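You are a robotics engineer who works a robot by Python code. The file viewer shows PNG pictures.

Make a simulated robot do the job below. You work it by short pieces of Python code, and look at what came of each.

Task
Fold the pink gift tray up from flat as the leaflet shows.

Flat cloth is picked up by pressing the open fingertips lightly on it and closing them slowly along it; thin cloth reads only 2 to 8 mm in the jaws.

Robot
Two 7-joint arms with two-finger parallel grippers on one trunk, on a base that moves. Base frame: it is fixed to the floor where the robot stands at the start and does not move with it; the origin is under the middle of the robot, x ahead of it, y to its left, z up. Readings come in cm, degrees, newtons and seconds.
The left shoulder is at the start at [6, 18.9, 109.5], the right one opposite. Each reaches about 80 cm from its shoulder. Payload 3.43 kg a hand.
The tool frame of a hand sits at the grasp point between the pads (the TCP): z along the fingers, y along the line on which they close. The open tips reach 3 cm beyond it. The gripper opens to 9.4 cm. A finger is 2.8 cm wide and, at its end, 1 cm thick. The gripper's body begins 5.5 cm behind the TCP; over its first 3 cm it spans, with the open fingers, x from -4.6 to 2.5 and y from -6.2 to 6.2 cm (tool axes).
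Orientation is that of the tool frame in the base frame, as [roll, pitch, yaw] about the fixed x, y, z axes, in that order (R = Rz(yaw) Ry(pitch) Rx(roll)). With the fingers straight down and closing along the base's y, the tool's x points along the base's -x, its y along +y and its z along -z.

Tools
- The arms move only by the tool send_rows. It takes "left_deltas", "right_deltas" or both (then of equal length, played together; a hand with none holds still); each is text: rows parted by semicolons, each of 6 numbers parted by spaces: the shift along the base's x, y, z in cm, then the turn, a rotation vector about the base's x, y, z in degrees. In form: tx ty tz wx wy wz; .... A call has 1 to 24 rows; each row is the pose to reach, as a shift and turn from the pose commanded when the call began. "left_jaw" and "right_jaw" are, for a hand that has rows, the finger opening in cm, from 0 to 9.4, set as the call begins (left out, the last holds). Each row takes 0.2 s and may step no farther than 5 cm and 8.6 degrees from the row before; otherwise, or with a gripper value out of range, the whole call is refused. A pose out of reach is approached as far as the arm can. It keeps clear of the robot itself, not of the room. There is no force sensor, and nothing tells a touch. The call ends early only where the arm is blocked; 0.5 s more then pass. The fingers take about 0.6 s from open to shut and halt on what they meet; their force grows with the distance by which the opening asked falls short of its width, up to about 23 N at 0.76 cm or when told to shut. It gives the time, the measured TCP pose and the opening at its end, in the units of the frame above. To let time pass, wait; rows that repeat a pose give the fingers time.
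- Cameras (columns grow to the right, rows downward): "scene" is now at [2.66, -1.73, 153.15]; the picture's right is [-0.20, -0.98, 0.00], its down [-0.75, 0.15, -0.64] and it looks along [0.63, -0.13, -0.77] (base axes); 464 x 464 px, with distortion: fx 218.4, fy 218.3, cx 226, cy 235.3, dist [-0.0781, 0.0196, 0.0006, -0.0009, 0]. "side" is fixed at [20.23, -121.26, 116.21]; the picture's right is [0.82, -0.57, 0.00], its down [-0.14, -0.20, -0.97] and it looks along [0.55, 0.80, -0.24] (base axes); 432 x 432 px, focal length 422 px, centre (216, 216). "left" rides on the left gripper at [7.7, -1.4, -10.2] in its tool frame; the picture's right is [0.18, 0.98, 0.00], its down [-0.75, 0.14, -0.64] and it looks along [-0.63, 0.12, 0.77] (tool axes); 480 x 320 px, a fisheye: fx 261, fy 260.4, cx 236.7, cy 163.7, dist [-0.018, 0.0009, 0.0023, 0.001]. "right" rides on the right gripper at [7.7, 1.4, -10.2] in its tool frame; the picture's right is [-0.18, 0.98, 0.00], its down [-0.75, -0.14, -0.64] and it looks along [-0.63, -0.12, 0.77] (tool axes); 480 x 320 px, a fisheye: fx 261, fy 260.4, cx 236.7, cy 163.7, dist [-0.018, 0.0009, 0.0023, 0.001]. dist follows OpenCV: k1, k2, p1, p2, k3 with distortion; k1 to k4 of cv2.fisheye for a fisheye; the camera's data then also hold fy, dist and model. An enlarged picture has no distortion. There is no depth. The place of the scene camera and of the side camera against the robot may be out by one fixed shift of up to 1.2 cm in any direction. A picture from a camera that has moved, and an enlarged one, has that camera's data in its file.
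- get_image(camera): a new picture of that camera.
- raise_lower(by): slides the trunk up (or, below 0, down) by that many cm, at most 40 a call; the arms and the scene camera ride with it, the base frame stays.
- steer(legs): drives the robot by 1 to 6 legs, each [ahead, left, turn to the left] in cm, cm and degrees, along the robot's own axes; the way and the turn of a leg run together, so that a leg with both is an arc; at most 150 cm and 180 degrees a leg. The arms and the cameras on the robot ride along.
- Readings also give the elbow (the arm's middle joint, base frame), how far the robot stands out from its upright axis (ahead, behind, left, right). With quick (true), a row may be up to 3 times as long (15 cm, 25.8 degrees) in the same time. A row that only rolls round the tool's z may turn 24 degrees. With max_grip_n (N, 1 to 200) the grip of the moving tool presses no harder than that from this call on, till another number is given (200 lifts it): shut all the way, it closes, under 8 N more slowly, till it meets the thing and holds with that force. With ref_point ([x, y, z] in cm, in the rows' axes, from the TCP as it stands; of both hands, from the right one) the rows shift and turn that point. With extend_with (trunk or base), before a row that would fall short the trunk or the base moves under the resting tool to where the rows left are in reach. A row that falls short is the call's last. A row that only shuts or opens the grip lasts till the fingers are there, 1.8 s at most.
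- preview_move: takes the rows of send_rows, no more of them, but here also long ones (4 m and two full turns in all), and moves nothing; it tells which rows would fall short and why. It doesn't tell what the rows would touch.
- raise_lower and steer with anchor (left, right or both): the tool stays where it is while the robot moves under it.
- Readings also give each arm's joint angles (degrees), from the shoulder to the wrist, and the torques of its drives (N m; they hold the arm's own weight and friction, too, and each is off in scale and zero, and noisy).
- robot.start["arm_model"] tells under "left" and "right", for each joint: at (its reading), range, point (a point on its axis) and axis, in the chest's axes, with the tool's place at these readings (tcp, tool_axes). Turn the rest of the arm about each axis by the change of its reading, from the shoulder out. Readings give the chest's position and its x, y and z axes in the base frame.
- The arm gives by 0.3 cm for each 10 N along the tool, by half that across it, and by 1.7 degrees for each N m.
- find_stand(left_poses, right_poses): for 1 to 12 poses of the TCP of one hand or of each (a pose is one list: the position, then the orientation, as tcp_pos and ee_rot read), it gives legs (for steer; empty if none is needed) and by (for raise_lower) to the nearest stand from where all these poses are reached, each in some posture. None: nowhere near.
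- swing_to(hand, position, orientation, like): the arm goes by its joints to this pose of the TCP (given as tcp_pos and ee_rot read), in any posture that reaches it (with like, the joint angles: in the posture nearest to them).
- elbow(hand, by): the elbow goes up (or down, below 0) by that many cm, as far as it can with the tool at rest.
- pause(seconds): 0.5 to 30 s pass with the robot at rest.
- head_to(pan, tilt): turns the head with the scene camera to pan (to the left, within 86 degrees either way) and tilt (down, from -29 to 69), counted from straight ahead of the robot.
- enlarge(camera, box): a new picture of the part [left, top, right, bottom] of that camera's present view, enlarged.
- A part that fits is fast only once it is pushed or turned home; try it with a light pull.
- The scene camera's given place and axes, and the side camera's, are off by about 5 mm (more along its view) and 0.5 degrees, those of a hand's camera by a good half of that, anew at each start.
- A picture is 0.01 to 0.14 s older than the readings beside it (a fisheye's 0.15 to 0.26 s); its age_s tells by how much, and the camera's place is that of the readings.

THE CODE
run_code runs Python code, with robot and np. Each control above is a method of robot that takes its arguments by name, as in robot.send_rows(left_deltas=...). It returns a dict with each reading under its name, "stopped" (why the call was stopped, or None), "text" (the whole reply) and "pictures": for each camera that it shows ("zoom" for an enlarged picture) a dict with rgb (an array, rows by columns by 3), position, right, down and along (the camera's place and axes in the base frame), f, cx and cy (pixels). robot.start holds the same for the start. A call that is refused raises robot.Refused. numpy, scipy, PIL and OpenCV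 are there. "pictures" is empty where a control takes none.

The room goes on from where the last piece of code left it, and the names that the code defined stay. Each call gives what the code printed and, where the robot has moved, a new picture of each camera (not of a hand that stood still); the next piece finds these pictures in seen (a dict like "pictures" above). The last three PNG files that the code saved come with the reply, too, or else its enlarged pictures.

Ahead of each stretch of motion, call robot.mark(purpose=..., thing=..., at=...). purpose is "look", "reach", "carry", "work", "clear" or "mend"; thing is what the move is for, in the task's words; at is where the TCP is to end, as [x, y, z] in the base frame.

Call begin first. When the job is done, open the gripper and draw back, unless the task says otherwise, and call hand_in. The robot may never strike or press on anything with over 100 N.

Request:
begin()

```text
The code runs in /workdir/runs/start0.
time: 0.0
left_tcp_pos: [44.87, 17.42, 100.91]
left_ee_rot: [180.0, -0.1, 179.9]
left_opening: 9.42
left_joint angles: [-2.2, 15.6, 17.3, 97.1, 0.0, 50.0, 2.2]
left_joint torques: [-0.1, -12.15, -9.81, -3.28, 0.17, 0.0, 0.04]
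left_elbow: [21.62, 18.28, 136.29]
right_tcp_pos: [30.7, -16.79, 108.0]
right_ee_rot: [-180.0, 0.0, -180.0]
right_opening: 9.43
right_joint angles: [-4.9, -8.4, 6.2, 127.1, 0.0, 55.0, 4.9]
right_joint torques: [0.0, -4.39, -5.56, -4.79, 0.05, -0.01, -0.03]
right_elbow: [6.59, -18.75, 141.16]
trunk travel left (down, up): [-66.7, 32.3]
robot x, y, heading: [0.14, 0.06, 0.2]
stands out: [49.4, 23.0, 25.7, 26.0]
chest position: [0.13, 0.08, 109.5]
chest axes: [[1.0, 0.0, -0.001], [0.0, 1.0, 0.0], [0.001, 0.0, 1.0]]
head pan, tilt: [-11.5, 50.2]
at 0 s; pictures: scene, right, left, side
```

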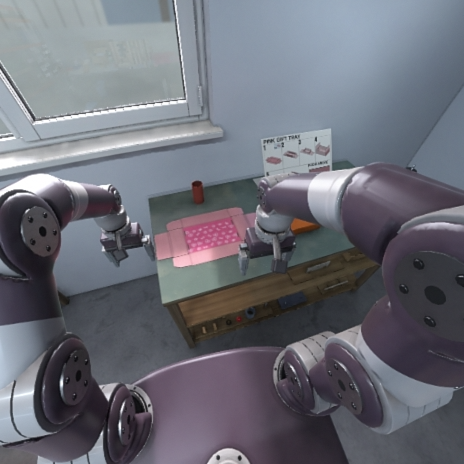

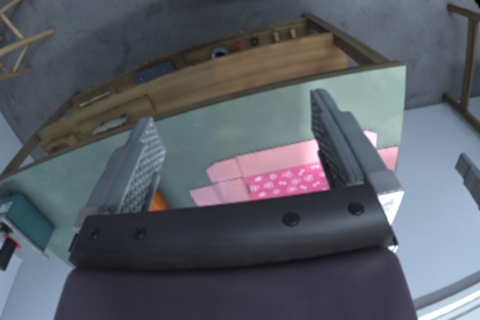

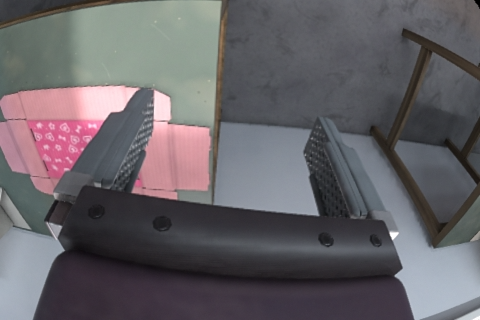

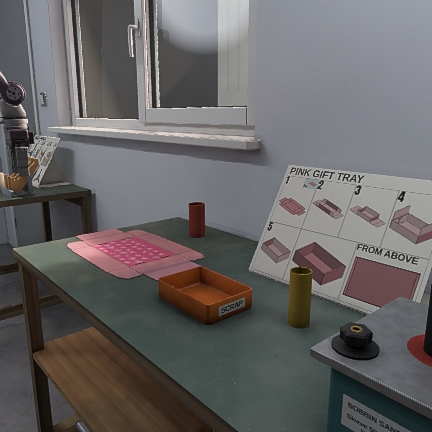

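```python
from PIL import Image
import os
print(os.getcwd(), robot.start.keys())
a=robot.enlarge(camera="side", box=[245,155,432,320]); Image.fromarray(a['pictures']['zoom']['rgb']).save('a.png')
a=robot.enlarge(camera="scene", box=[145,185,265,285]); Image.fromarray(a['pictures']['zoom']['rgb']).save('b.png')
a=robot.enlarge(camera="side", box=[55,200,225,310]); Image.fromarray(a['pictures']['zoom']['rgb']).save('c.png')
print({k:v for k,v in a['pictures']['zoom'].items() if k!='rgb'}, a['pictures']['zoom']['rgb'].shape)
print(robot.start['arm_model'])
```

```text
/workdir/runs/start0 dict_keys(['stopped', 'text', 'time', 'left_tcp_pos', 'left_ee_rot', 'left_opening', 'left_joint angles', 'left_joint torques', 'left_elbow', 'right_tcp_pos', 'right_ee_rot', 'right_opening', 'right_joint angles', 'right_joint torques', 'right_elbow', 'trunk travel left (down, up)', 'robot x, y, heading', 'stands out', 'chest position', 'chest axes', 'head pan, tilt', 'pictures', 'arm_model'])
{'position': array([  20.23, -121.26,  116.21]), 'right': array([ 0.8225, -0.5688,  0.    ]), 'down': array([-0.1365, -0.1974, -0.9708]), 'along': array([ 0.5521,  0.7985, -0.24  ]), 'f': 1071.1, 'cx': 409.1, 'cy': 116.9, 'age_s': 0.098} (432, 432, 3)
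{'left': {'at': [-2.18, 15.56, 17.35, 97.07, 0.0, 50.02, 2.18], 'range': [[-129.0, 129.0], [-18.0, 155.0], [-26.0, 95.0], [2.0, 147.0], [-164.0, 164.0], [-115.0, 55.0], [-172.0, 172.0]], 'point': [[5.9, 18.88, -9.95], [5.89, 18.88, 0.05], [10.13, 18.72, 15.34], [21.65, 18.28, 26.8], [30.51, 17.95, 23.9], [44.6, 17.41, 12.1], [44.61, 17.41, 5.1]], 'axis': [[-0.001, 0.0, 1.0], [0.038, 0.9993, 0.0], [0.038, 0.9993, 0.0], [0.038, 0.9993, 0.0], [-0.7663, 0.0292, 0.6418], [0.0381, 0.9993, 0.0001], [-0.001, 0.0, 1.0]], 'slides': [False, False, False, False, False, False, False], 'tcp': [44.62, 17.41, -8.4], 'tool_axes': [[-1.0, 0.0, -0.001], [0.0, 1.0, 0.0], [0.001, 0.0, -1.0]]}, 'right': {'at': [-4.9, -8.36, 6.22, 127.13, -0.01, 55.0, 4.9], 'range': [[-129.0, 129.0], [-18.0, 155.0], [-26.0, 95.0], [2.0, 147.0], [-164.0, 164.0], [-115.0, 55.0], [-172.0, 172.0]], 'point': [[5.9, -18.88, -9.95], [5.89, -18.88, 0.05], [3.58, -19.08, 15.75], [6.42, -18.83, 31.75], [15.47, -18.06, 29.64], [30.49, -16.77, 19.1], [30.5, -16.77, 12.1]], 'axis': [[0.001, 0.0, -1.0], [-0.0855, 0.9963, -0.0001], [-0.0855, 0.9963, -0.0001], [-0.0855, 0.9963, -0.0001], [0.8168, 0.07, -0.5726], [-0.0856, 0.9963, -0.0002], [0.0011, -0.0001, -1.0]], 'slides': [False, False, False, False, False, False, False], 'tcp': [30.52, -16.77, -1.4], 'tool_axes': [[-1.0, -0.0001, -0.0011], [-0.0001, 1.0, -0.0001], [0.0011, -0.0001, -1.0]]}}
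at 0 s; pictures: a.png, b.png, c.png
```

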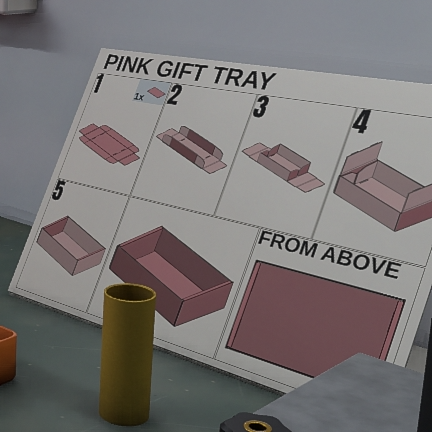

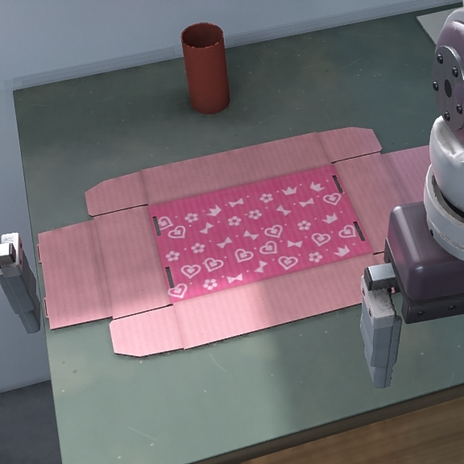

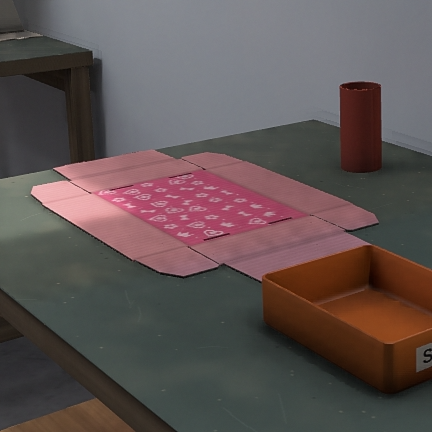

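```python
def zoom(cam,box,name,scale=2):
    a=robot.enlarge(camera=cam, box=box); p=a['pictures']['zoom']
    im=Image.fromarray(p['rgb']); im=im.resize((im.width*scale,im.height*scale),Image.LANCZOS); im.save(name); return p
zoom('side',[272,175,352,255],'a.png')
zoom('side',[345,180,432,267],'b.png')
zoom('scene',[255,120,340,205],'c.png')
```

```text
at 0 s; pictures: a.png, b.png, c.png
```

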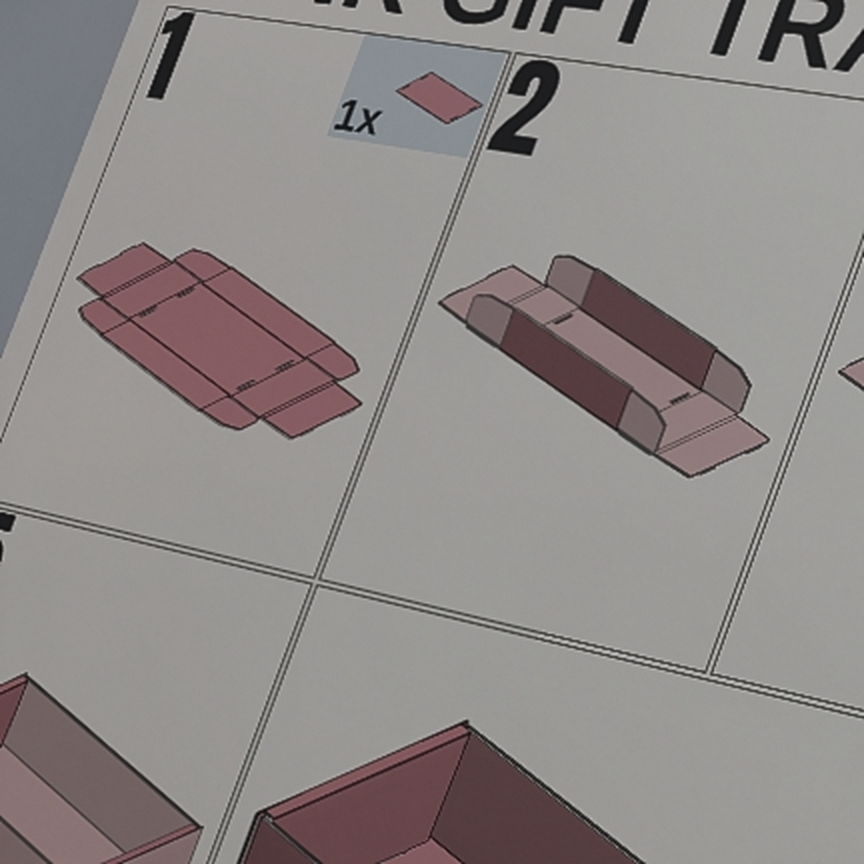

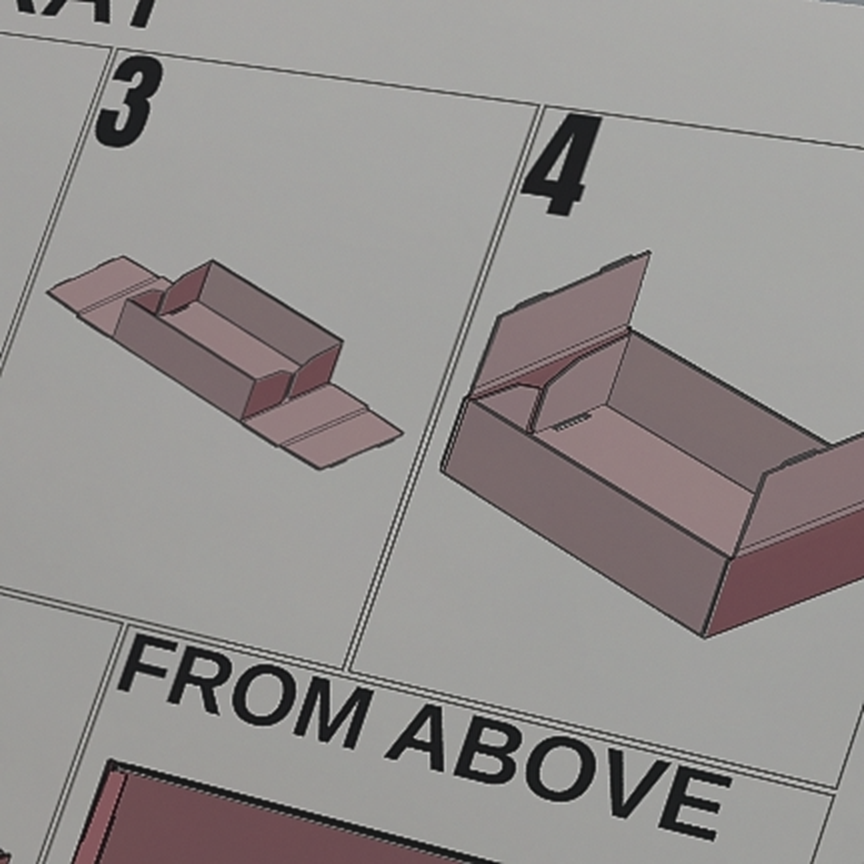

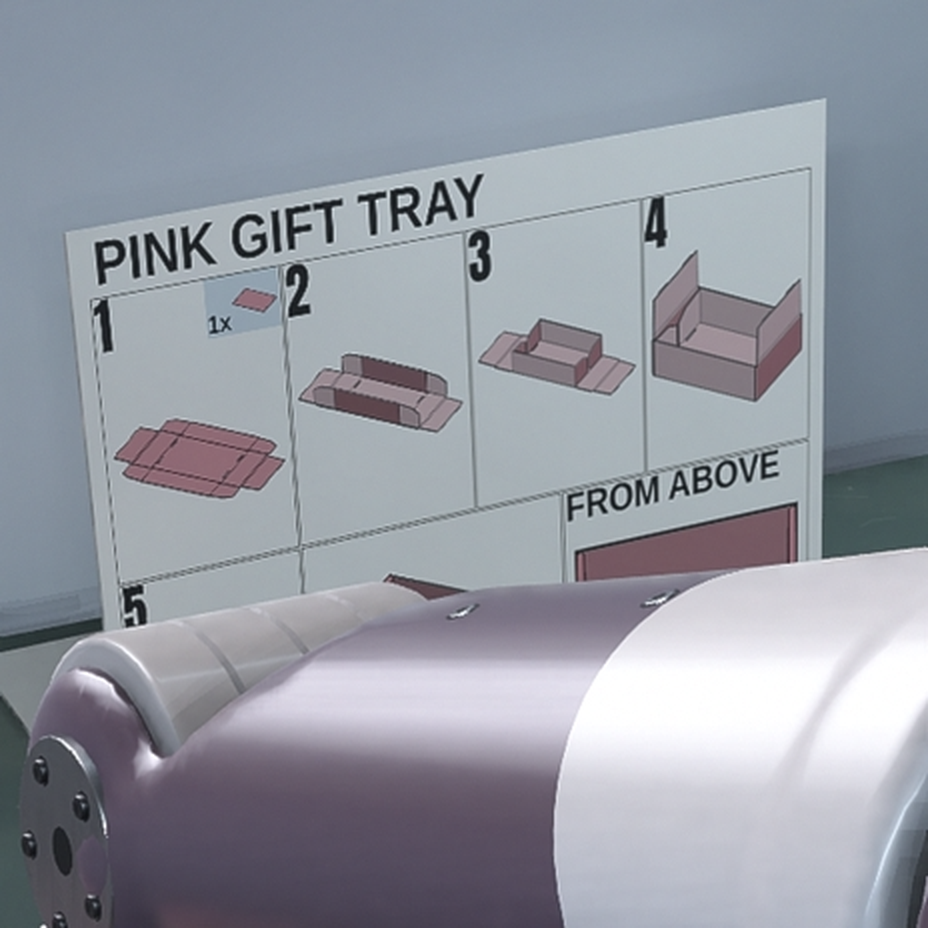

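```python
import cv2, pickle
P={}
P['s1']=zoom('scene',[148,205,218,275],'a.png')
P['s2']=zoom('scene',[200,195,270,265],'b.png')
P['l1']=zoom('left',[0,60,230,220],'c.png')
for k,p in P.items(): print(k,{kk:v for kk,v in p.items() if kk!='rgb'},p['rgb'].shape)
for k,p in robot.start['pictures'].items(): print(k,{kk:v for kk,v in p.items() if kk!='rgb'},p['rgb'].shape)
```

```text
s1 {'position': array([  2.66,  -1.73, 153.15]), 'right': array([-1.986e-01, -9.801e-01,  2.000e-04]), 'down': array([-0.7538,  0.1526, -0.6392]), 'along': array([ 0.6264, -0.1271, -0.769 ]), 'f': 1430.9, 'cx': 516.3, 'cy': 200.6, 'age_s': 0.121} (464, 464, 3)
s2 {'position': array([  2.66,  -1.73, 153.15]), 'right': array([-1.986e-01, -9.801e-01,  2.000e-04]), 'down': array([-0.7538,  0.1526, -0.6392]), 'along': array([ 0.6264, -0.1271, -0.769 ]), 'f': 1440.2, 'cx': 172.0, 'cy': 267.3, 'age_s': 0.121} (464, 464, 3)
l1 {'position': array([ 36.98,  16.02, 111.3 ]), 'right': array([-1.848e-01,  9.828e-01,  1.000e-04]), 'down': array([0.7536, 0.1416, 0.6419]), 'along': array([ 0.6308,  0.1187, -0.7668]), 'f': 339.4, 'cx': 488.6, 'cy': 292.7, 'age_s': 0.176} (480, 480, 3)
scene {'position': array([  2.66,  -1.73, 153.15]), 'right': array([-1.986e-01, -9.801e-01,  2.000e-04]), 'down': array([-0.7538,  0.1526, -0.6392]), 'along': array([ 0.6264, -0.1271, -0.769 ]), 'f': 218.4, 'cx': 226.0, 'cy': 235.3, 'fy': 218.3, 'dist': array([-0.0781,  0.0196,  0.0006, -0.0009,  0.    ]), 'model': 'radial', 'age_s': 0.121} (464, 464, 3)
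right {'position': array([ 23.02, -15.22, 118.2 ]), 'right': array([ 0.1855,  0.9826, -0.0014]), 'down': array([ 0.7546, -0.1416,  0.6407]), 'along': array([ 0.6294, -0.12  , -0.7678]), 'f': 261.0, 'cx': 236.7, 'cy': 163.7, 'fy': 260.4, 'dist': array([-0.018 ,  0.0009,  0.0023,  0.001 ]), 'model': 'fisheye', 'age_s': 0.248} (320, 480, 3)
left {'position': array([ 36.98,  16.02, 111.3 ]), 'right': array([-1.848e-01,  9.828e-01,  1.000e-04]), 'down': array([0.7536, 0.1416, 0.6419]), 'along': array([ 0.6308,  0.1187, -0.7668]), 'f': 261.0, 'cx': 236.7, 'cy': 163.7, 'fy': 260.4, 'dist': array([-0.018 ,  0.0009,  0.0023,  0.001 ]), 'model': 'fisheye', 'age_s': 0.176} (320, 480, 3)
side {'position': array([  20.23, -121.26,  116.21]), 'right': array([ 0.8225, -0.5688,  0.    ]), 'down': array([-0.1365, -0.1974, -0.9708]), 'along': array([ 0.5521,  0.7985, -0.24  ]), 'f': 421.5, 'cx': 216.0, 'cy': 216.0, 'age_s': 0.098} (432, 432, 3)
at 0 s; pictures: a.png, b.png, c.png
```

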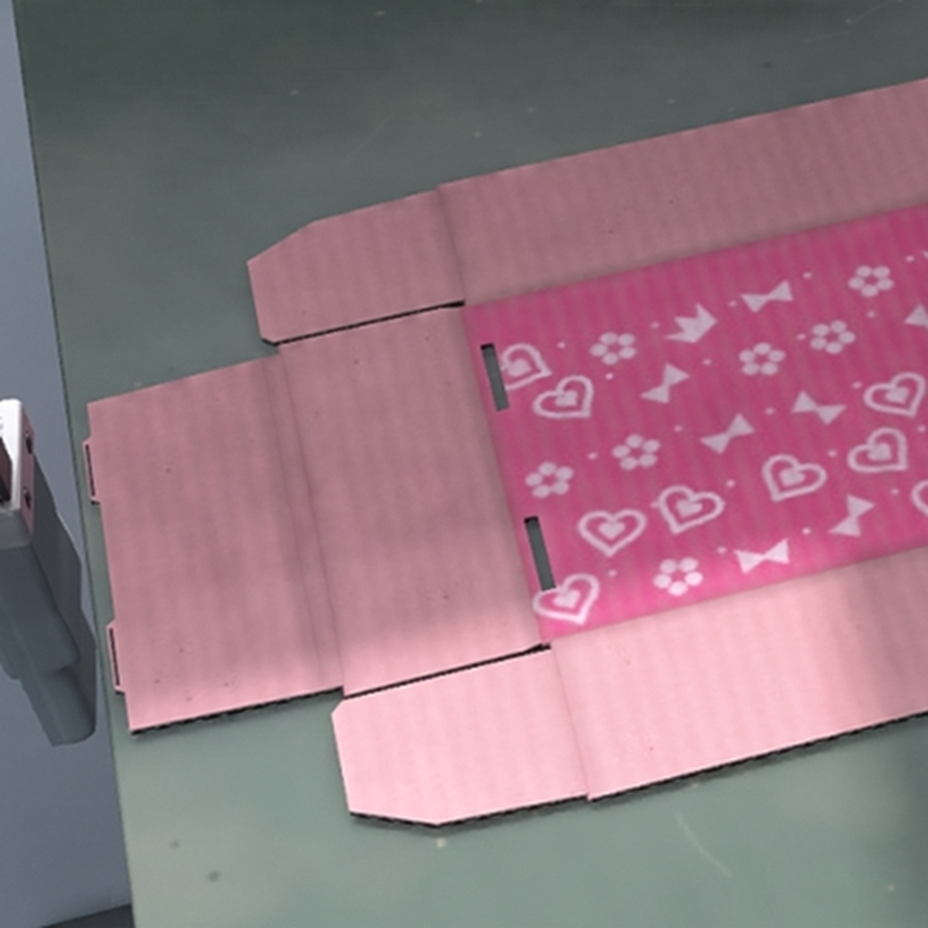

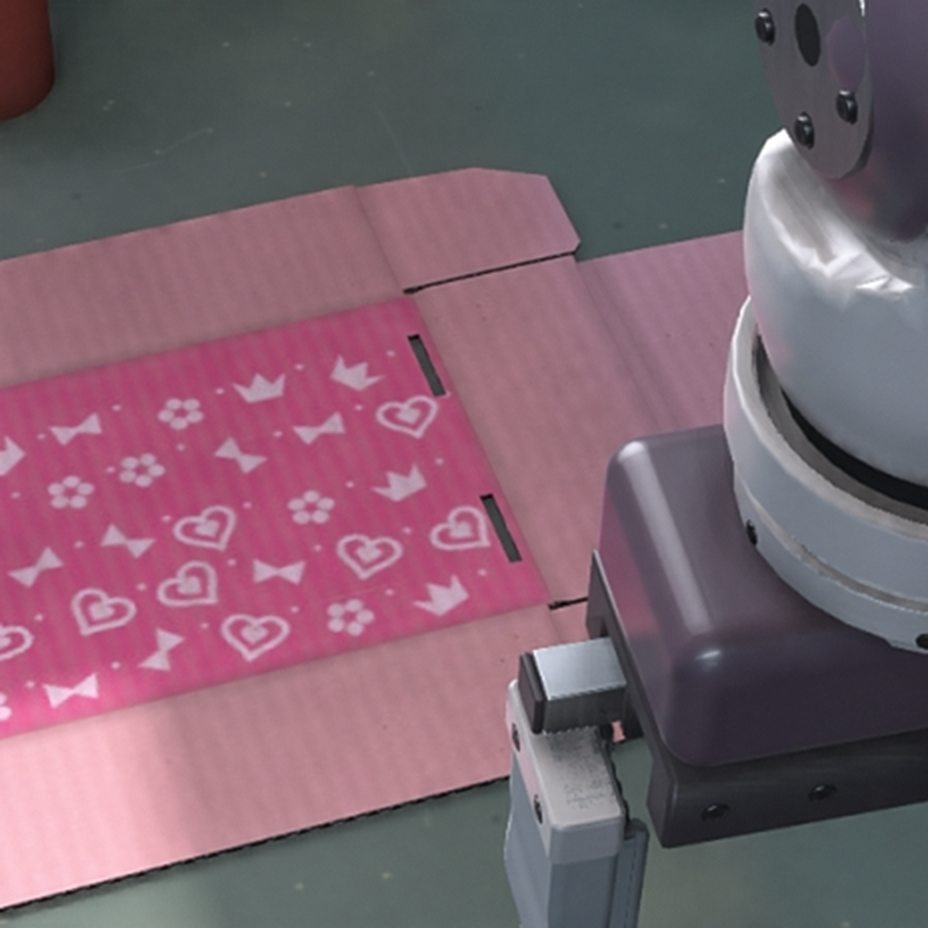

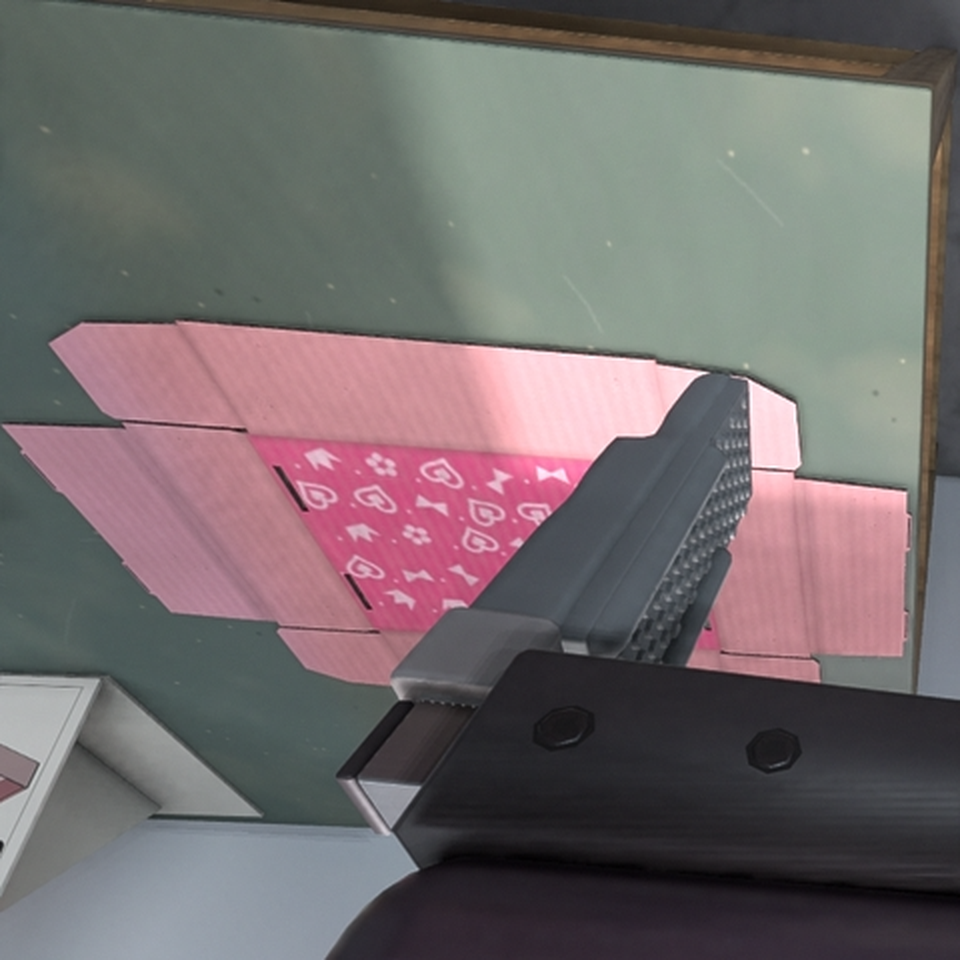

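```python
P['d1']=zoom('side',[60,215,140,295],'a.png')
P['d2']=zoom('side',[130,225,210,305],'b.png')
P['r1']=zoom('right',[180,110,340,230],'c.png')
def ray(p,u,v,s=2):
    u=(u+0.5)/s-0.5; v=(v+0.5)/s-0.5
    d=p['along']+p['right']*(u-p['cx'])/p['f']+p['down']*(v-p['cy'])/p['f']
    return np.array(p['position'],float), d/np.linalg.norm(d)
def tri(*rs):
    A=np.zeros((3,3));b=np.zeros(3)
    for o,d in rs:
        M=np.eye(3)-np.outer(d,d);A+=M;b+=M@o
    x=np.linalg.solve(A,b)
    return x.round(2),[round(float(np.linalg.norm(np.cross(x-o,d))),2) for o,d in rs]
def onz(r,z):
    o,d=r; return (o+d*(z-o[2])/d[2])
print(tri(ray(P['s1'],131,731),ray(P['l1'],907,490)))
print(tri(ray(P['s1'],88,403),ray(P['l1'],903,656)))
print(tri(ray(P['s1'],589,798),ray(P['l1'],656,360)))
print(tri(ray(P['s2'],549,604),ray(P['l1'],247,432)))
print(tri(ray(P['s2'],412,293),ray(P['l1'],378,631)))
```

```text
(array([57.61, 16.07, 77.46]), [0.72, 0.72])
(array([68.03, 16.94, 80.97]), [0.39, 0.39])
(array([53.03,  2.23, 76.18]), [0.66, 0.66])
(array([ 61.47, -20.71,  76.44]), [0.55, 0.55])
(array([ 76.59, -19.13,  76.68]), [0.5, 0.5])
at 0 s; pictures: a.png, b.png, c.png
```

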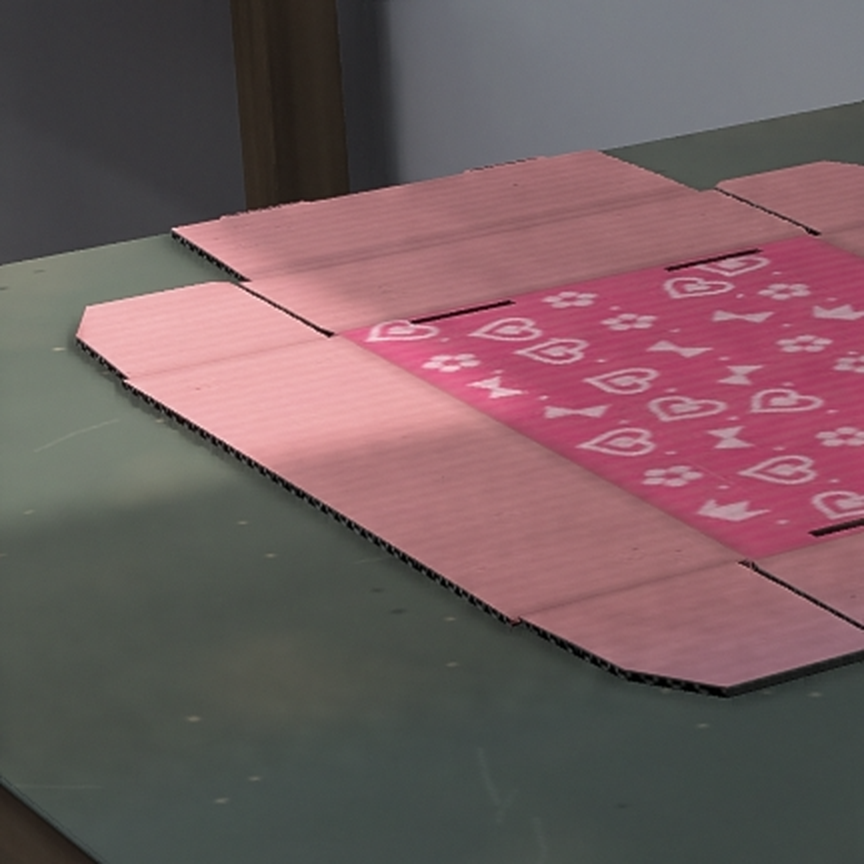

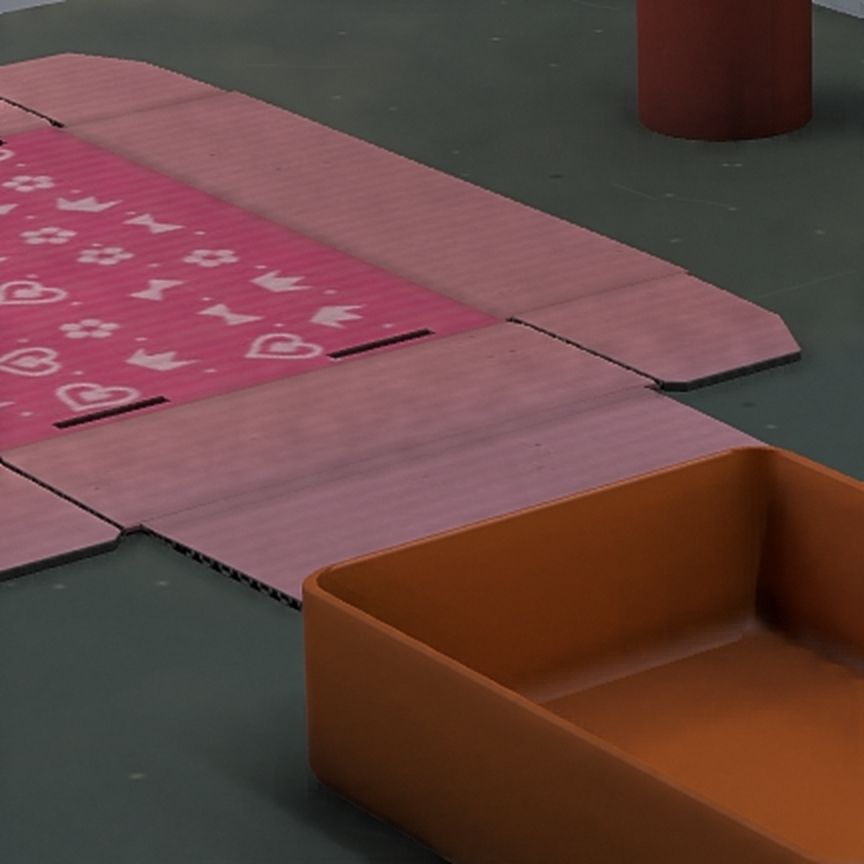

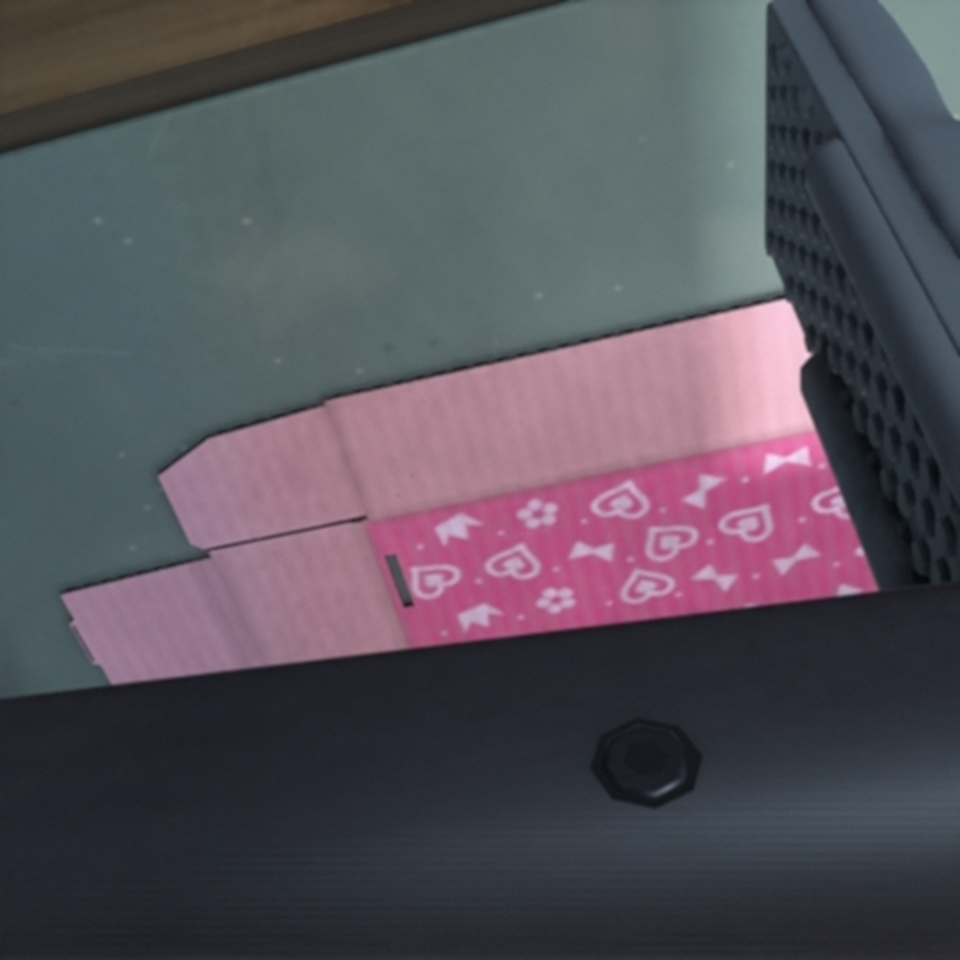

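```python
from scipy.optimize import least_squares
from scipy.spatial.transform import Rotation as Rot
obs={
'A':[('s1',131,731),('l1',907,490),('d1',172,229)],
'B':[('s1',88,403),('l1',903,656),('d1',601,150)],
'C':[('s1',589,798),('l1',656,360),('d1',124,379)],
'D':[('s2',549,606),('l1',247,431),('d1',742,563),('r1',364,519)],
'E':[('s2',406,291),('l1',379,631),('d2',510,320)],
'F':[('l1',176,321),('d1',514,621),('r1',324,401)],
'G':[('l1',82,322),('d1',629,669),('r1',209,437)],
'H':[('l1',49,343),('d1',727,688),('r1',159,474)],
'I':[('l1',2,424),('r1',61,594)],
'J':[('s1',438,185),('d2',232,91)],
'K':[('s2',355,186),('d2',686,270)],
'L1':[('s2',476,168),('d2',780,314)],
'L2':[('s2',546,176),('d2',801,352)],
'M':[('s1',548,647),('d1',333,334)],
'N':[('s1',464,304),('l1',721,653),('d1',819,233)],
'O2':[('s1',352,812),('l1',797,404),('d1',87,306)],
'O1':[('s1',438,823),('d1',75,337)],
}
camof={'s':0,'d':1,'l':2,'r':3}
names=list(obs)
def proj(p,X,dp=np.zeros(3),dr=np.zeros(3),s=2):
    R=Rot.from_rotvec(np.radians(dr)).as_matrix()
    d=R.T@(np.asarray(X)-p['position']-dp)
    z=d@p['along']
    u=p['cx']+p['f']*(d@p['right'])/z; v=p['cy']+p['f']*(d@p['down'])/z
    return np.array([(u+.5)*s-.5,(v+.5)*s-.5])
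def res(x):
    c=x[:24].reshape(4,6); h=x[24]; pts=x[25:].reshape(-1,2); r=[]
    for n,xy in zip(names,pts):
        for k,u,v in obs[n]:
            i=camof[k[0]]
            r+=list((proj(P[k],[*xy,h],c[i,:3],c[i,3:])-[u,v])/1.5)
    for i,(sp,sr) in enumerate([(.7,.4),(.7,.4),(.2,.22),(.2,.22)]):
        r+=list(c[i,:3]/sp)+list(c[i,3:]/sr)
    return np.array(r)
x0=np.r_[np.zeros(24),76.5,np.concatenate([onz(ray(P[obs[n][0][0]],*obs[n][0][1:]),76.5)[:2] for n in names])]
S=least_squares(res,x0); x=S.x
cov=np.linalg.inv(S.jac.T@S.jac)
print(x[:24].reshape(4,6).round(2),x[24],np.sqrt(cov[24,24]),np.sqrt(np.mean(S.fun**2)))
PT={n:xy for n,xy in zip(names,x[25:].reshape(-1,2))}
for n in names: print(n,PT[n].round(2))
CE=x[:24].reshape(4,6); H=x[24]
```

```text
[[ 0.99 -0.36 -0.29  0.31 -0.19 -0.5 ]
 [ 0.34 -0.36 -0.18  0.14  0.01 -0.12]
 [-0.1   0.02 -0.08  0.25  0.06 -0.11]
 [-0.01  0.04  0.12 -0.09 -0.05  0.17]] 76.03236536718313 0.2843292728172907 0.6476738509782413
A [59.17 16.07]
B [73.54 17.4 ]
C [53.58  2.04]
D [ 61.93 -21.12]
E [ 77.6  -19.65]
F [ 55.86 -21.64]
G [ 56.84 -26.28]
H [ 58.28 -28.6 ]
I [ 63.93 -34.25]
J [81.41  4.64]
K [ 83.6  -18.96]
L1 [ 83.61 -23.73]
L2 [ 82.56 -26.34]
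M [59.68  2.71]
N [75.37  4.17]
O2 [54.67  9.37]
O1 [53.61  6.75]
at 0 s; pictures: none, as the robot has not moved
```

```python
def corr(p,cam):
    i={'scene':0,'side':1,'left':2,'right':3}[cam]
    q=dict(p)
    if i<2:
        R=Rot.from_rotvec(np.radians(CE[i,3:])).as_matrix()
        q['position']=p['position']+CE[i,:3]
        for k in('right','down','along'): q[k]=R@p[k]
    return q
ctr=(PT['D']+PT['E']+PT['M']+PT['N'])/4
vv=(PT['M']-PT['D']+PT['N']-PT['E']); vv/=np.linalg.norm(vv)
uu=np.array([vv[1],-vv[0]])
print(ctr,uu,vv,np.degrees(np.arctan2(uu[1],uu[0])))
for n in names: print(n,np.array([(PT[n]-ctr)@uu,(PT[n]-ctr)@vv]).round(2))
def projN(p,X):
    d=X-p['position']; z=d@p['along']
    return p['cx']+p['f']*(d@p['right'])/z, p['cy']+p['f']*(d@p['down'])/z
from PIL import ImageDraw
def rect(p,z,ur,vr,s=20,c=None,u=None,v=None,grid=True):
    c=ctr if c is None else c; u=uu if u is None else u; v=vv if v is None else v
    U,V=np.meshgrid(np.arange(ur[1],ur[0],-1/s),np.arange(vr[1],vr[0],-1/s),indexing='ij')
    X=np.dstack([c[0]+U*u[0]+V*v[0],c[1]+U*u[1]+V*v[1],np.full_like(U,z)])
    a,b=projN(p,X)
    im=Image.fromarray(cv2.remap(p['rgb'],a.astype('f4'),b.astype('f4'),cv2.INTER_CUBIC))
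    if grid:
        d=ImageDraw.Draw(im)
        for k in range(int(np.ceil(ur[0]/5))*5,int(ur[1])+1,5):
            y=(ur[1]-k)*s; d.line([0,y,im.width,y],fill=(255,255,0),width=1); d.text((2,y),str(k))
        for k in range(int(np.ceil(vr[0]/5))*5,int(vr[1])+1,5):
            xx=(vr[1]-k)*s; d.line([xx,0,xx,im.height],fill=(255,255,0),width=1); d.text((xx+2,2),str(k))
    return im
rect(corr(P['s1'],'scene'),H,(-16,16),(0,28),s=30).save('a.png')
pa=robot.enlarge(camera='scene',box=[135,150,345,330])['pictures']['zoom']
rect(corr(pa,'scene'),H,(-35,40),(-60,35),s=11).save('b.png')
pb=robot.enlarge(camera='side',box=[0,170,330,360])['pictures']['zoom']
rect(corr(pb,'side'),H,(-35,40),(-60,35),s=11).save('c.png')
```

```text
[68.64345817 -8.47246311] [0.99562526 0.09343627] [-0.09343627  0.99562526] 5.361324202090689
A [-7.14 25.32]
B [ 7.29 25.31]
C [-14.01  11.87]
D [ -7.87 -11.97]
E [  7.87 -11.96]
F [-13.96 -11.92]
G [-13.41 -16.62]
H [-12.19 -19.07]
I [ -7.1  -25.22]
J [13.93 11.86]
K [ 13.91 -11.83]
L1 [ 13.47 -16.59]
L2 [ 12.19 -19.09]
M [-7.88 11.97]
N [ 7.88 11.96]
O2 [-12.24  19.07]
O1 [-13.54  16.56]
at 0 s; pictures: a.png, b.png, c.png
```

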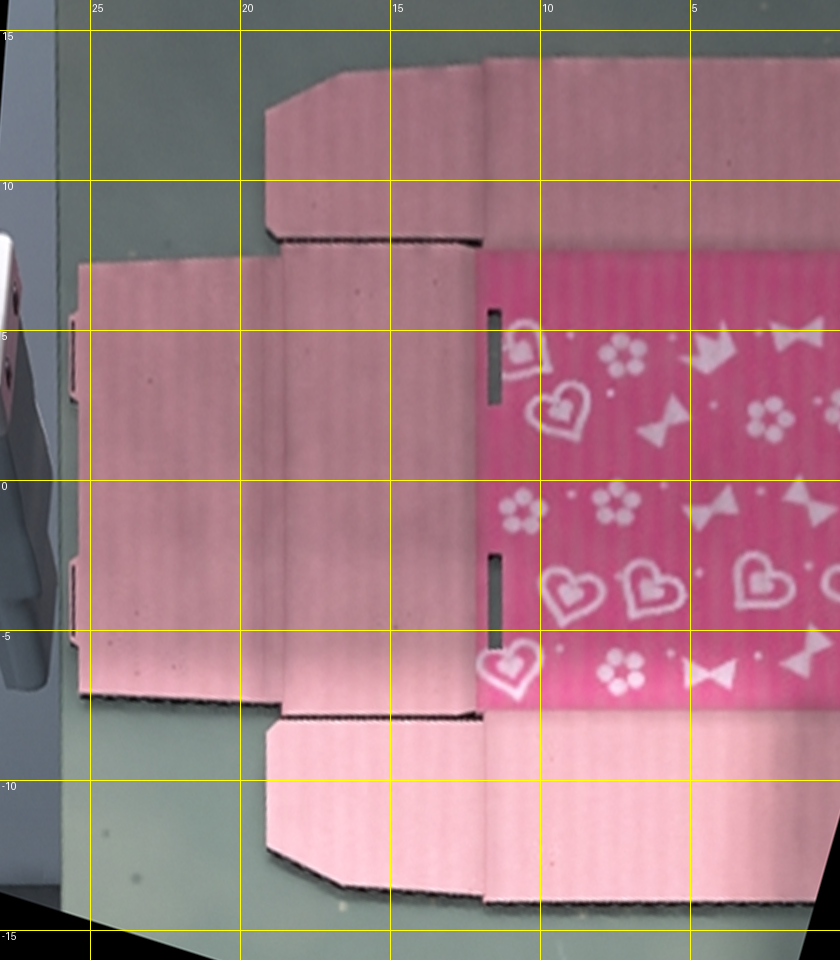

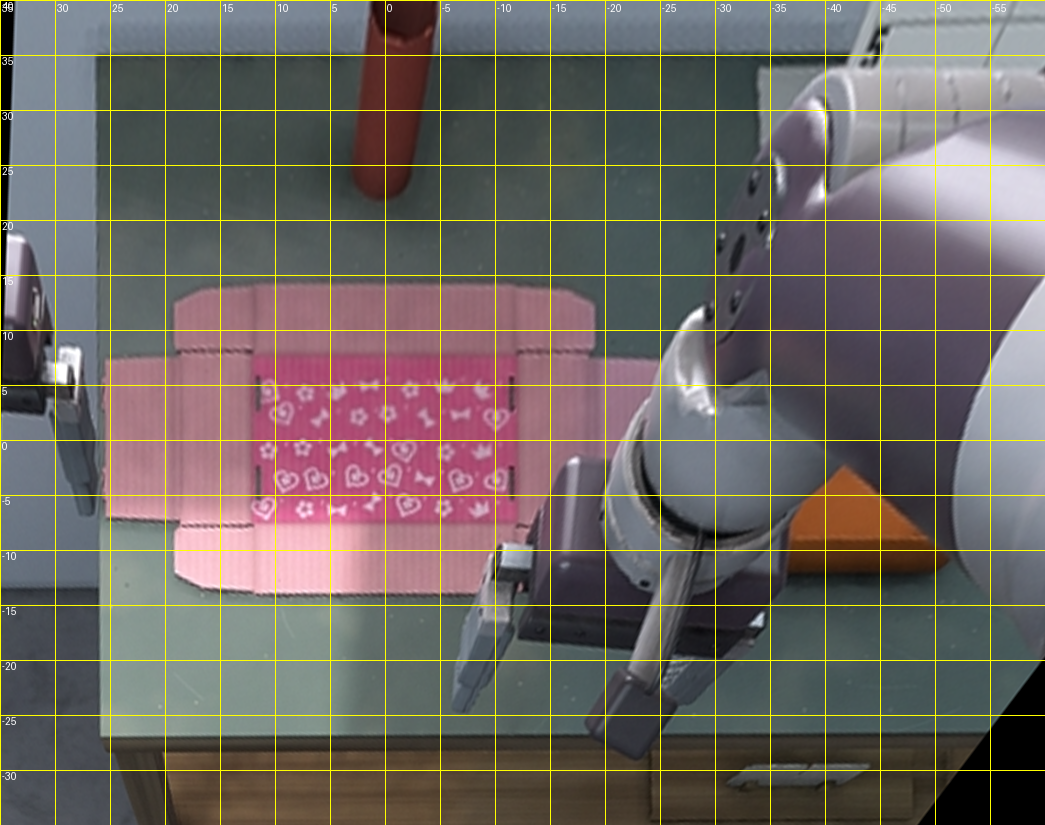

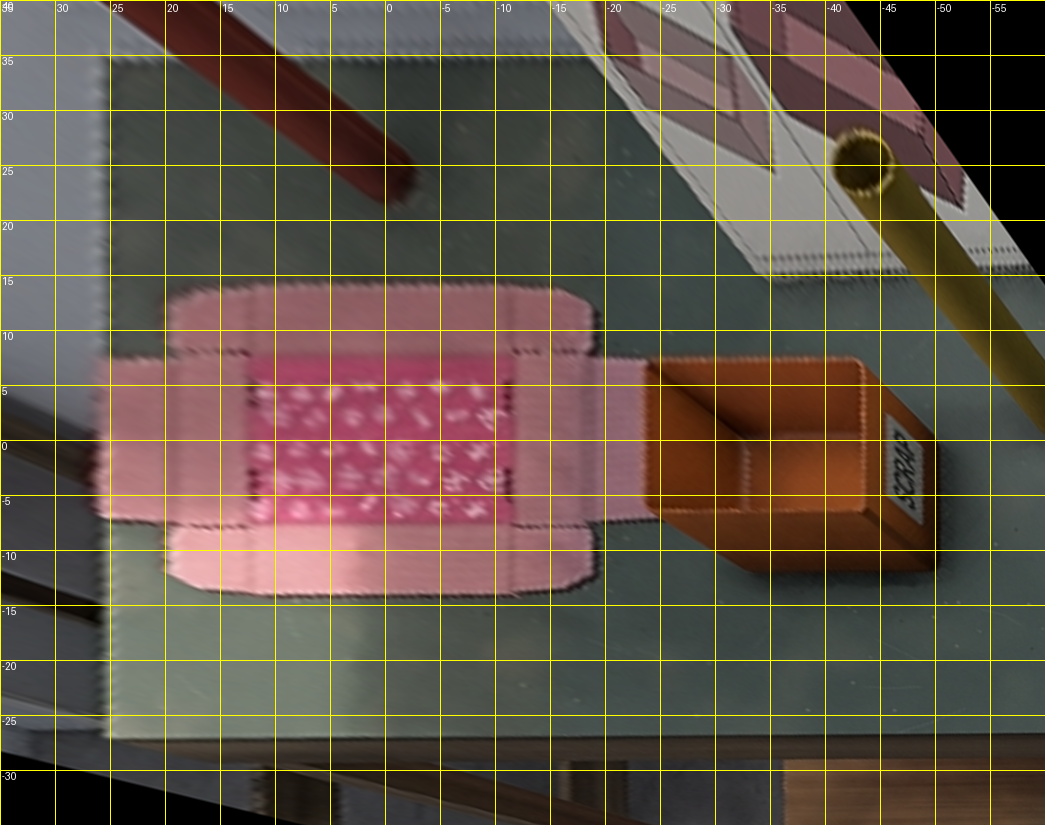

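```python
cn={'s':'scene','d':'side','l':'left','r':'right'}
def corr_all(p,i):
    q=dict(p);R=Rot.from_rotvec(np.radians(CE[i,3:])).as_matrix()
    q['position']=p['position']+CE[i,:3]
    for k in('right','down','along'): q[k]=R@p[k]
    return q
for n in names:
    print(n,tri(*[ray(corr_all(P[k],camof[k[0]]),u,v) for k,u,v in obs[n]]))
P['f1']=zoom('scene',[95,215,165,285],'a.png')
P['f2']=zoom('left',[290,105,390,225],'b.png')
P['f3']=zoom('left',[70,80,180,200],'c.png')
```

```text
A (array([59.14, 16.04, 76.06]), [0.05, 0.05, 0.01])
B (array([73.57, 17.43, 75.93]), [0.05, 0.05, 0.04])
C (array([53.57,  2.04, 76.05]), [0.01, 0.02, 0.0])
D (array([ 61.95, -21.13,  76.02]), [0.04, 0.04, 0.07, 0.09])
E (array([ 77.61, -19.64,  76.  ]), [0.04, 0.02, 0.03])
F (array([ 55.87, -21.65,  76.  ]), [0.02, 0.03, 0.03])
G (array([ 56.81, -26.26,  76.04]), [0.04, 0.05, 0.03])
H (array([ 58.28, -28.59,  76.04]), [0.03, 0.01, 0.03])
I (array([ 63.93, -34.25,  76.05]), [0.02, 0.02])
J (array([81.39,  4.62, 76.07]), [0.07, 0.07])
K (array([ 83.57, -18.97,  76.07]), [0.0, 0.0])
L1 (array([ 83.54, -23.77,  76.12]), [0.03, 0.03])
L2 (array([ 82.57, -26.33,  76.01]), [0.02, 0.02])
M (array([59.67,  2.71, 76.04]), [0.03, 0.03])
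N (array([75.39,  4.19, 76.04]), [0.06, 0.07, 0.02])
O2 (array([54.66,  9.37, 76.07]), [0.05, 0.04, 0.01])
O1 (array([53.6 ,  6.74, 76.06]), [0.05, 0.05])
at 0 s; pictures: a.png, b.png, c.png
```

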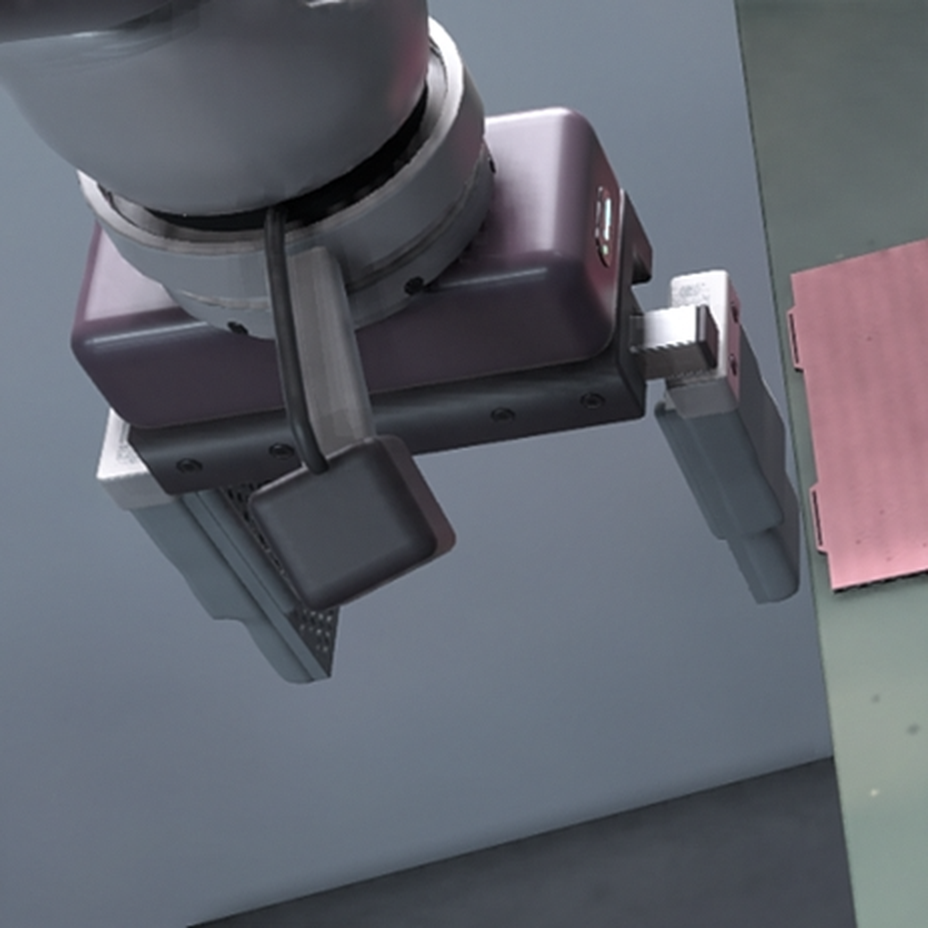

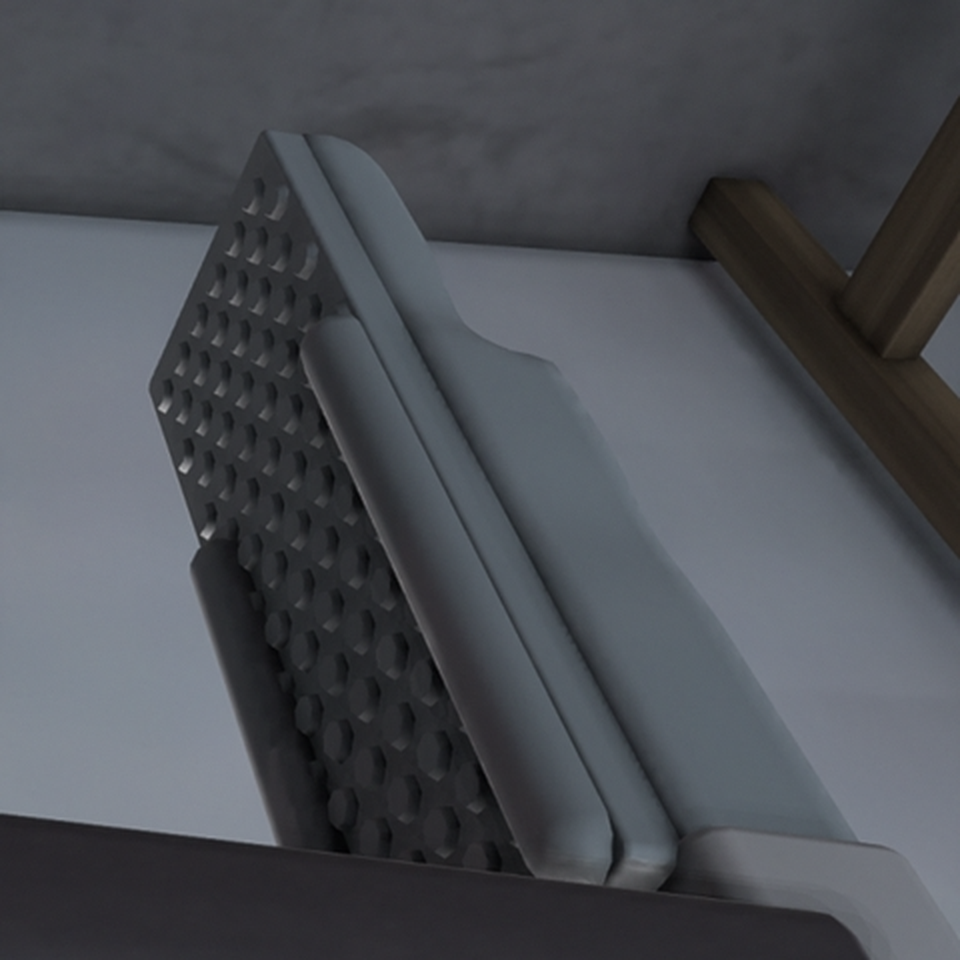

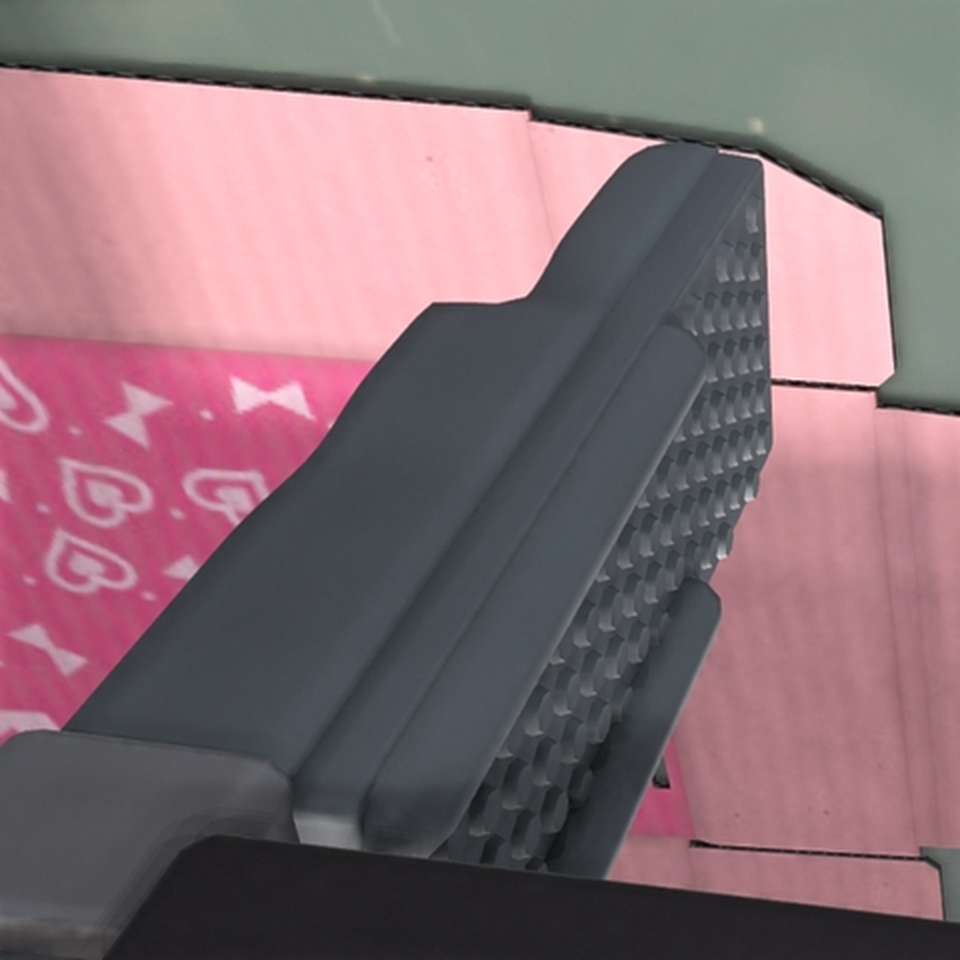

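```python
import time
st=robot.start
def Rof(rpy): return Rot.from_euler('xyz',rpy,degrees=True).as_matrix()
def rpy(R): return Rot.from_matrix(R).as_euler('xyz',degrees=True)
Rl=Rof(st['left_ee_rot']); pl=np.array(st['left_tcp_pos'])
def tool_x(p,u,v,x=1.4):
    o,d=ray(p,u,v); o=Rl.T@(o-pl); d=Rl.T@d
    return (o+d*(x-o[0])/d[0]).round(2)
for q in [(265,131),(305,133),(345,142),(385,178),(460,320),(500,347),(555,364),(660,540),(856,840),(345,316),(303,350),(680,840)]: print(q,tool_x(P['f2'],*q))
print('far edge',tool_x(P['f2'],149,392,-1.4))
for q in [(762,158),(718,150),(660,146),(620,175),(528,296),(432,304),(310,460),(62,730),(705,348),(670,325)]: print(q,tool_x(P['f3'],*q))
print('far edge',tool_x(P['f3'],772,440,-1.4))
def B(u,v,z): return np.array([*(ctr+u*uu+v*vv),z])
yaw0=np.degrees(np.arctan2(uu[1],uu[0]))
def Rtool(yaw=0,lu=0,lv=0,base=None):
    # fingers down; yaw 0: camera toward robot; +90: camera on -v side; lu/lv: top of the hand leans toward +u/+v
    b=yaw0 if base is None else base
    R=Rof([180,0,180]); R=Rot.from_euler('z',yaw,degrees=True).as_matrix()@R
    R=Rot.from_rotvec(np.radians([-lv,lu,0])).as_matrix()@R
    return Rot.from_euler('z',b,degrees=True).as_matrix()@R
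print(Rtool(90).round(2))
def pose(p,R): return [*map(float,p),*map(float,rpy(R))]
t=time.time()
print(robot.find_stand(right_poses=[pose(B(10,-9,78.8),Rtool(90,4)),pose(B(-10,-9,78.8),Rtool(90,-4)),pose(B(0,-21.5,78.8),Rtool(0,0,-4))],left_poses=[pose(B(0,5,79),Rtool(0)),pose(B(0,21.5,78.8),Rtool(0,0,4))]),time.time()-t)
```

```text
(265, 131) [1.4  4.86 3.1 ]
(305, 133) [1.4  5.25 3.2 ]
(345, 142) [1.4  5.61 3.16]
(385, 178) [1.4  5.8  2.62]
(460, 320) [1.4  5.74 0.55]
(500, 347) [1.4  5.95 0.27]
(555, 364) [1.4  6.34 0.16]
(660, 540) [ 1.4   6.3  -1.77]
(856, 840) [ 1.4   6.36 -4.2 ]
(345, 316) [1.4  4.76 0.35]
(303, 350) [ 1.4   4.28 -0.2 ]
(680, 840) [ 1.4   5.23 -4.36]
far edge [-1.4   4.85  3.03]
(762, 158) [ 1.4  -4.98  3.05]
(718, 150) [ 1.4  -5.34  3.05]
(660, 146) [ 1.4  -5.76  2.94]
(620, 175) [ 1.4  -5.89  2.33]
(528, 296) [ 1.4  -5.88  0.33]
(432, 304) [ 1.4  -6.39  0.03]
(310, 460) [ 1.4  -6.34 -1.88]
(62, 730) [ 1.4  -6.42 -4.28]
(705, 348) [ 1.4  -4.6   0.03]
(670, 325) [ 1.4  -4.9   0.25]
far edge [-1.4  -4.98  3.12]
[[ 0.09 -1.   -0.  ]
 [-1.   -0.09 -0.  ]
 [ 0.    0.   -1.  ]]
{'stopped': None, 'text': 'legs: None\nby: None', 'legs': None, 'by': None, 'pictures': {}} 0.5833797454833984
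at 0 s; pictures: scene, side
```

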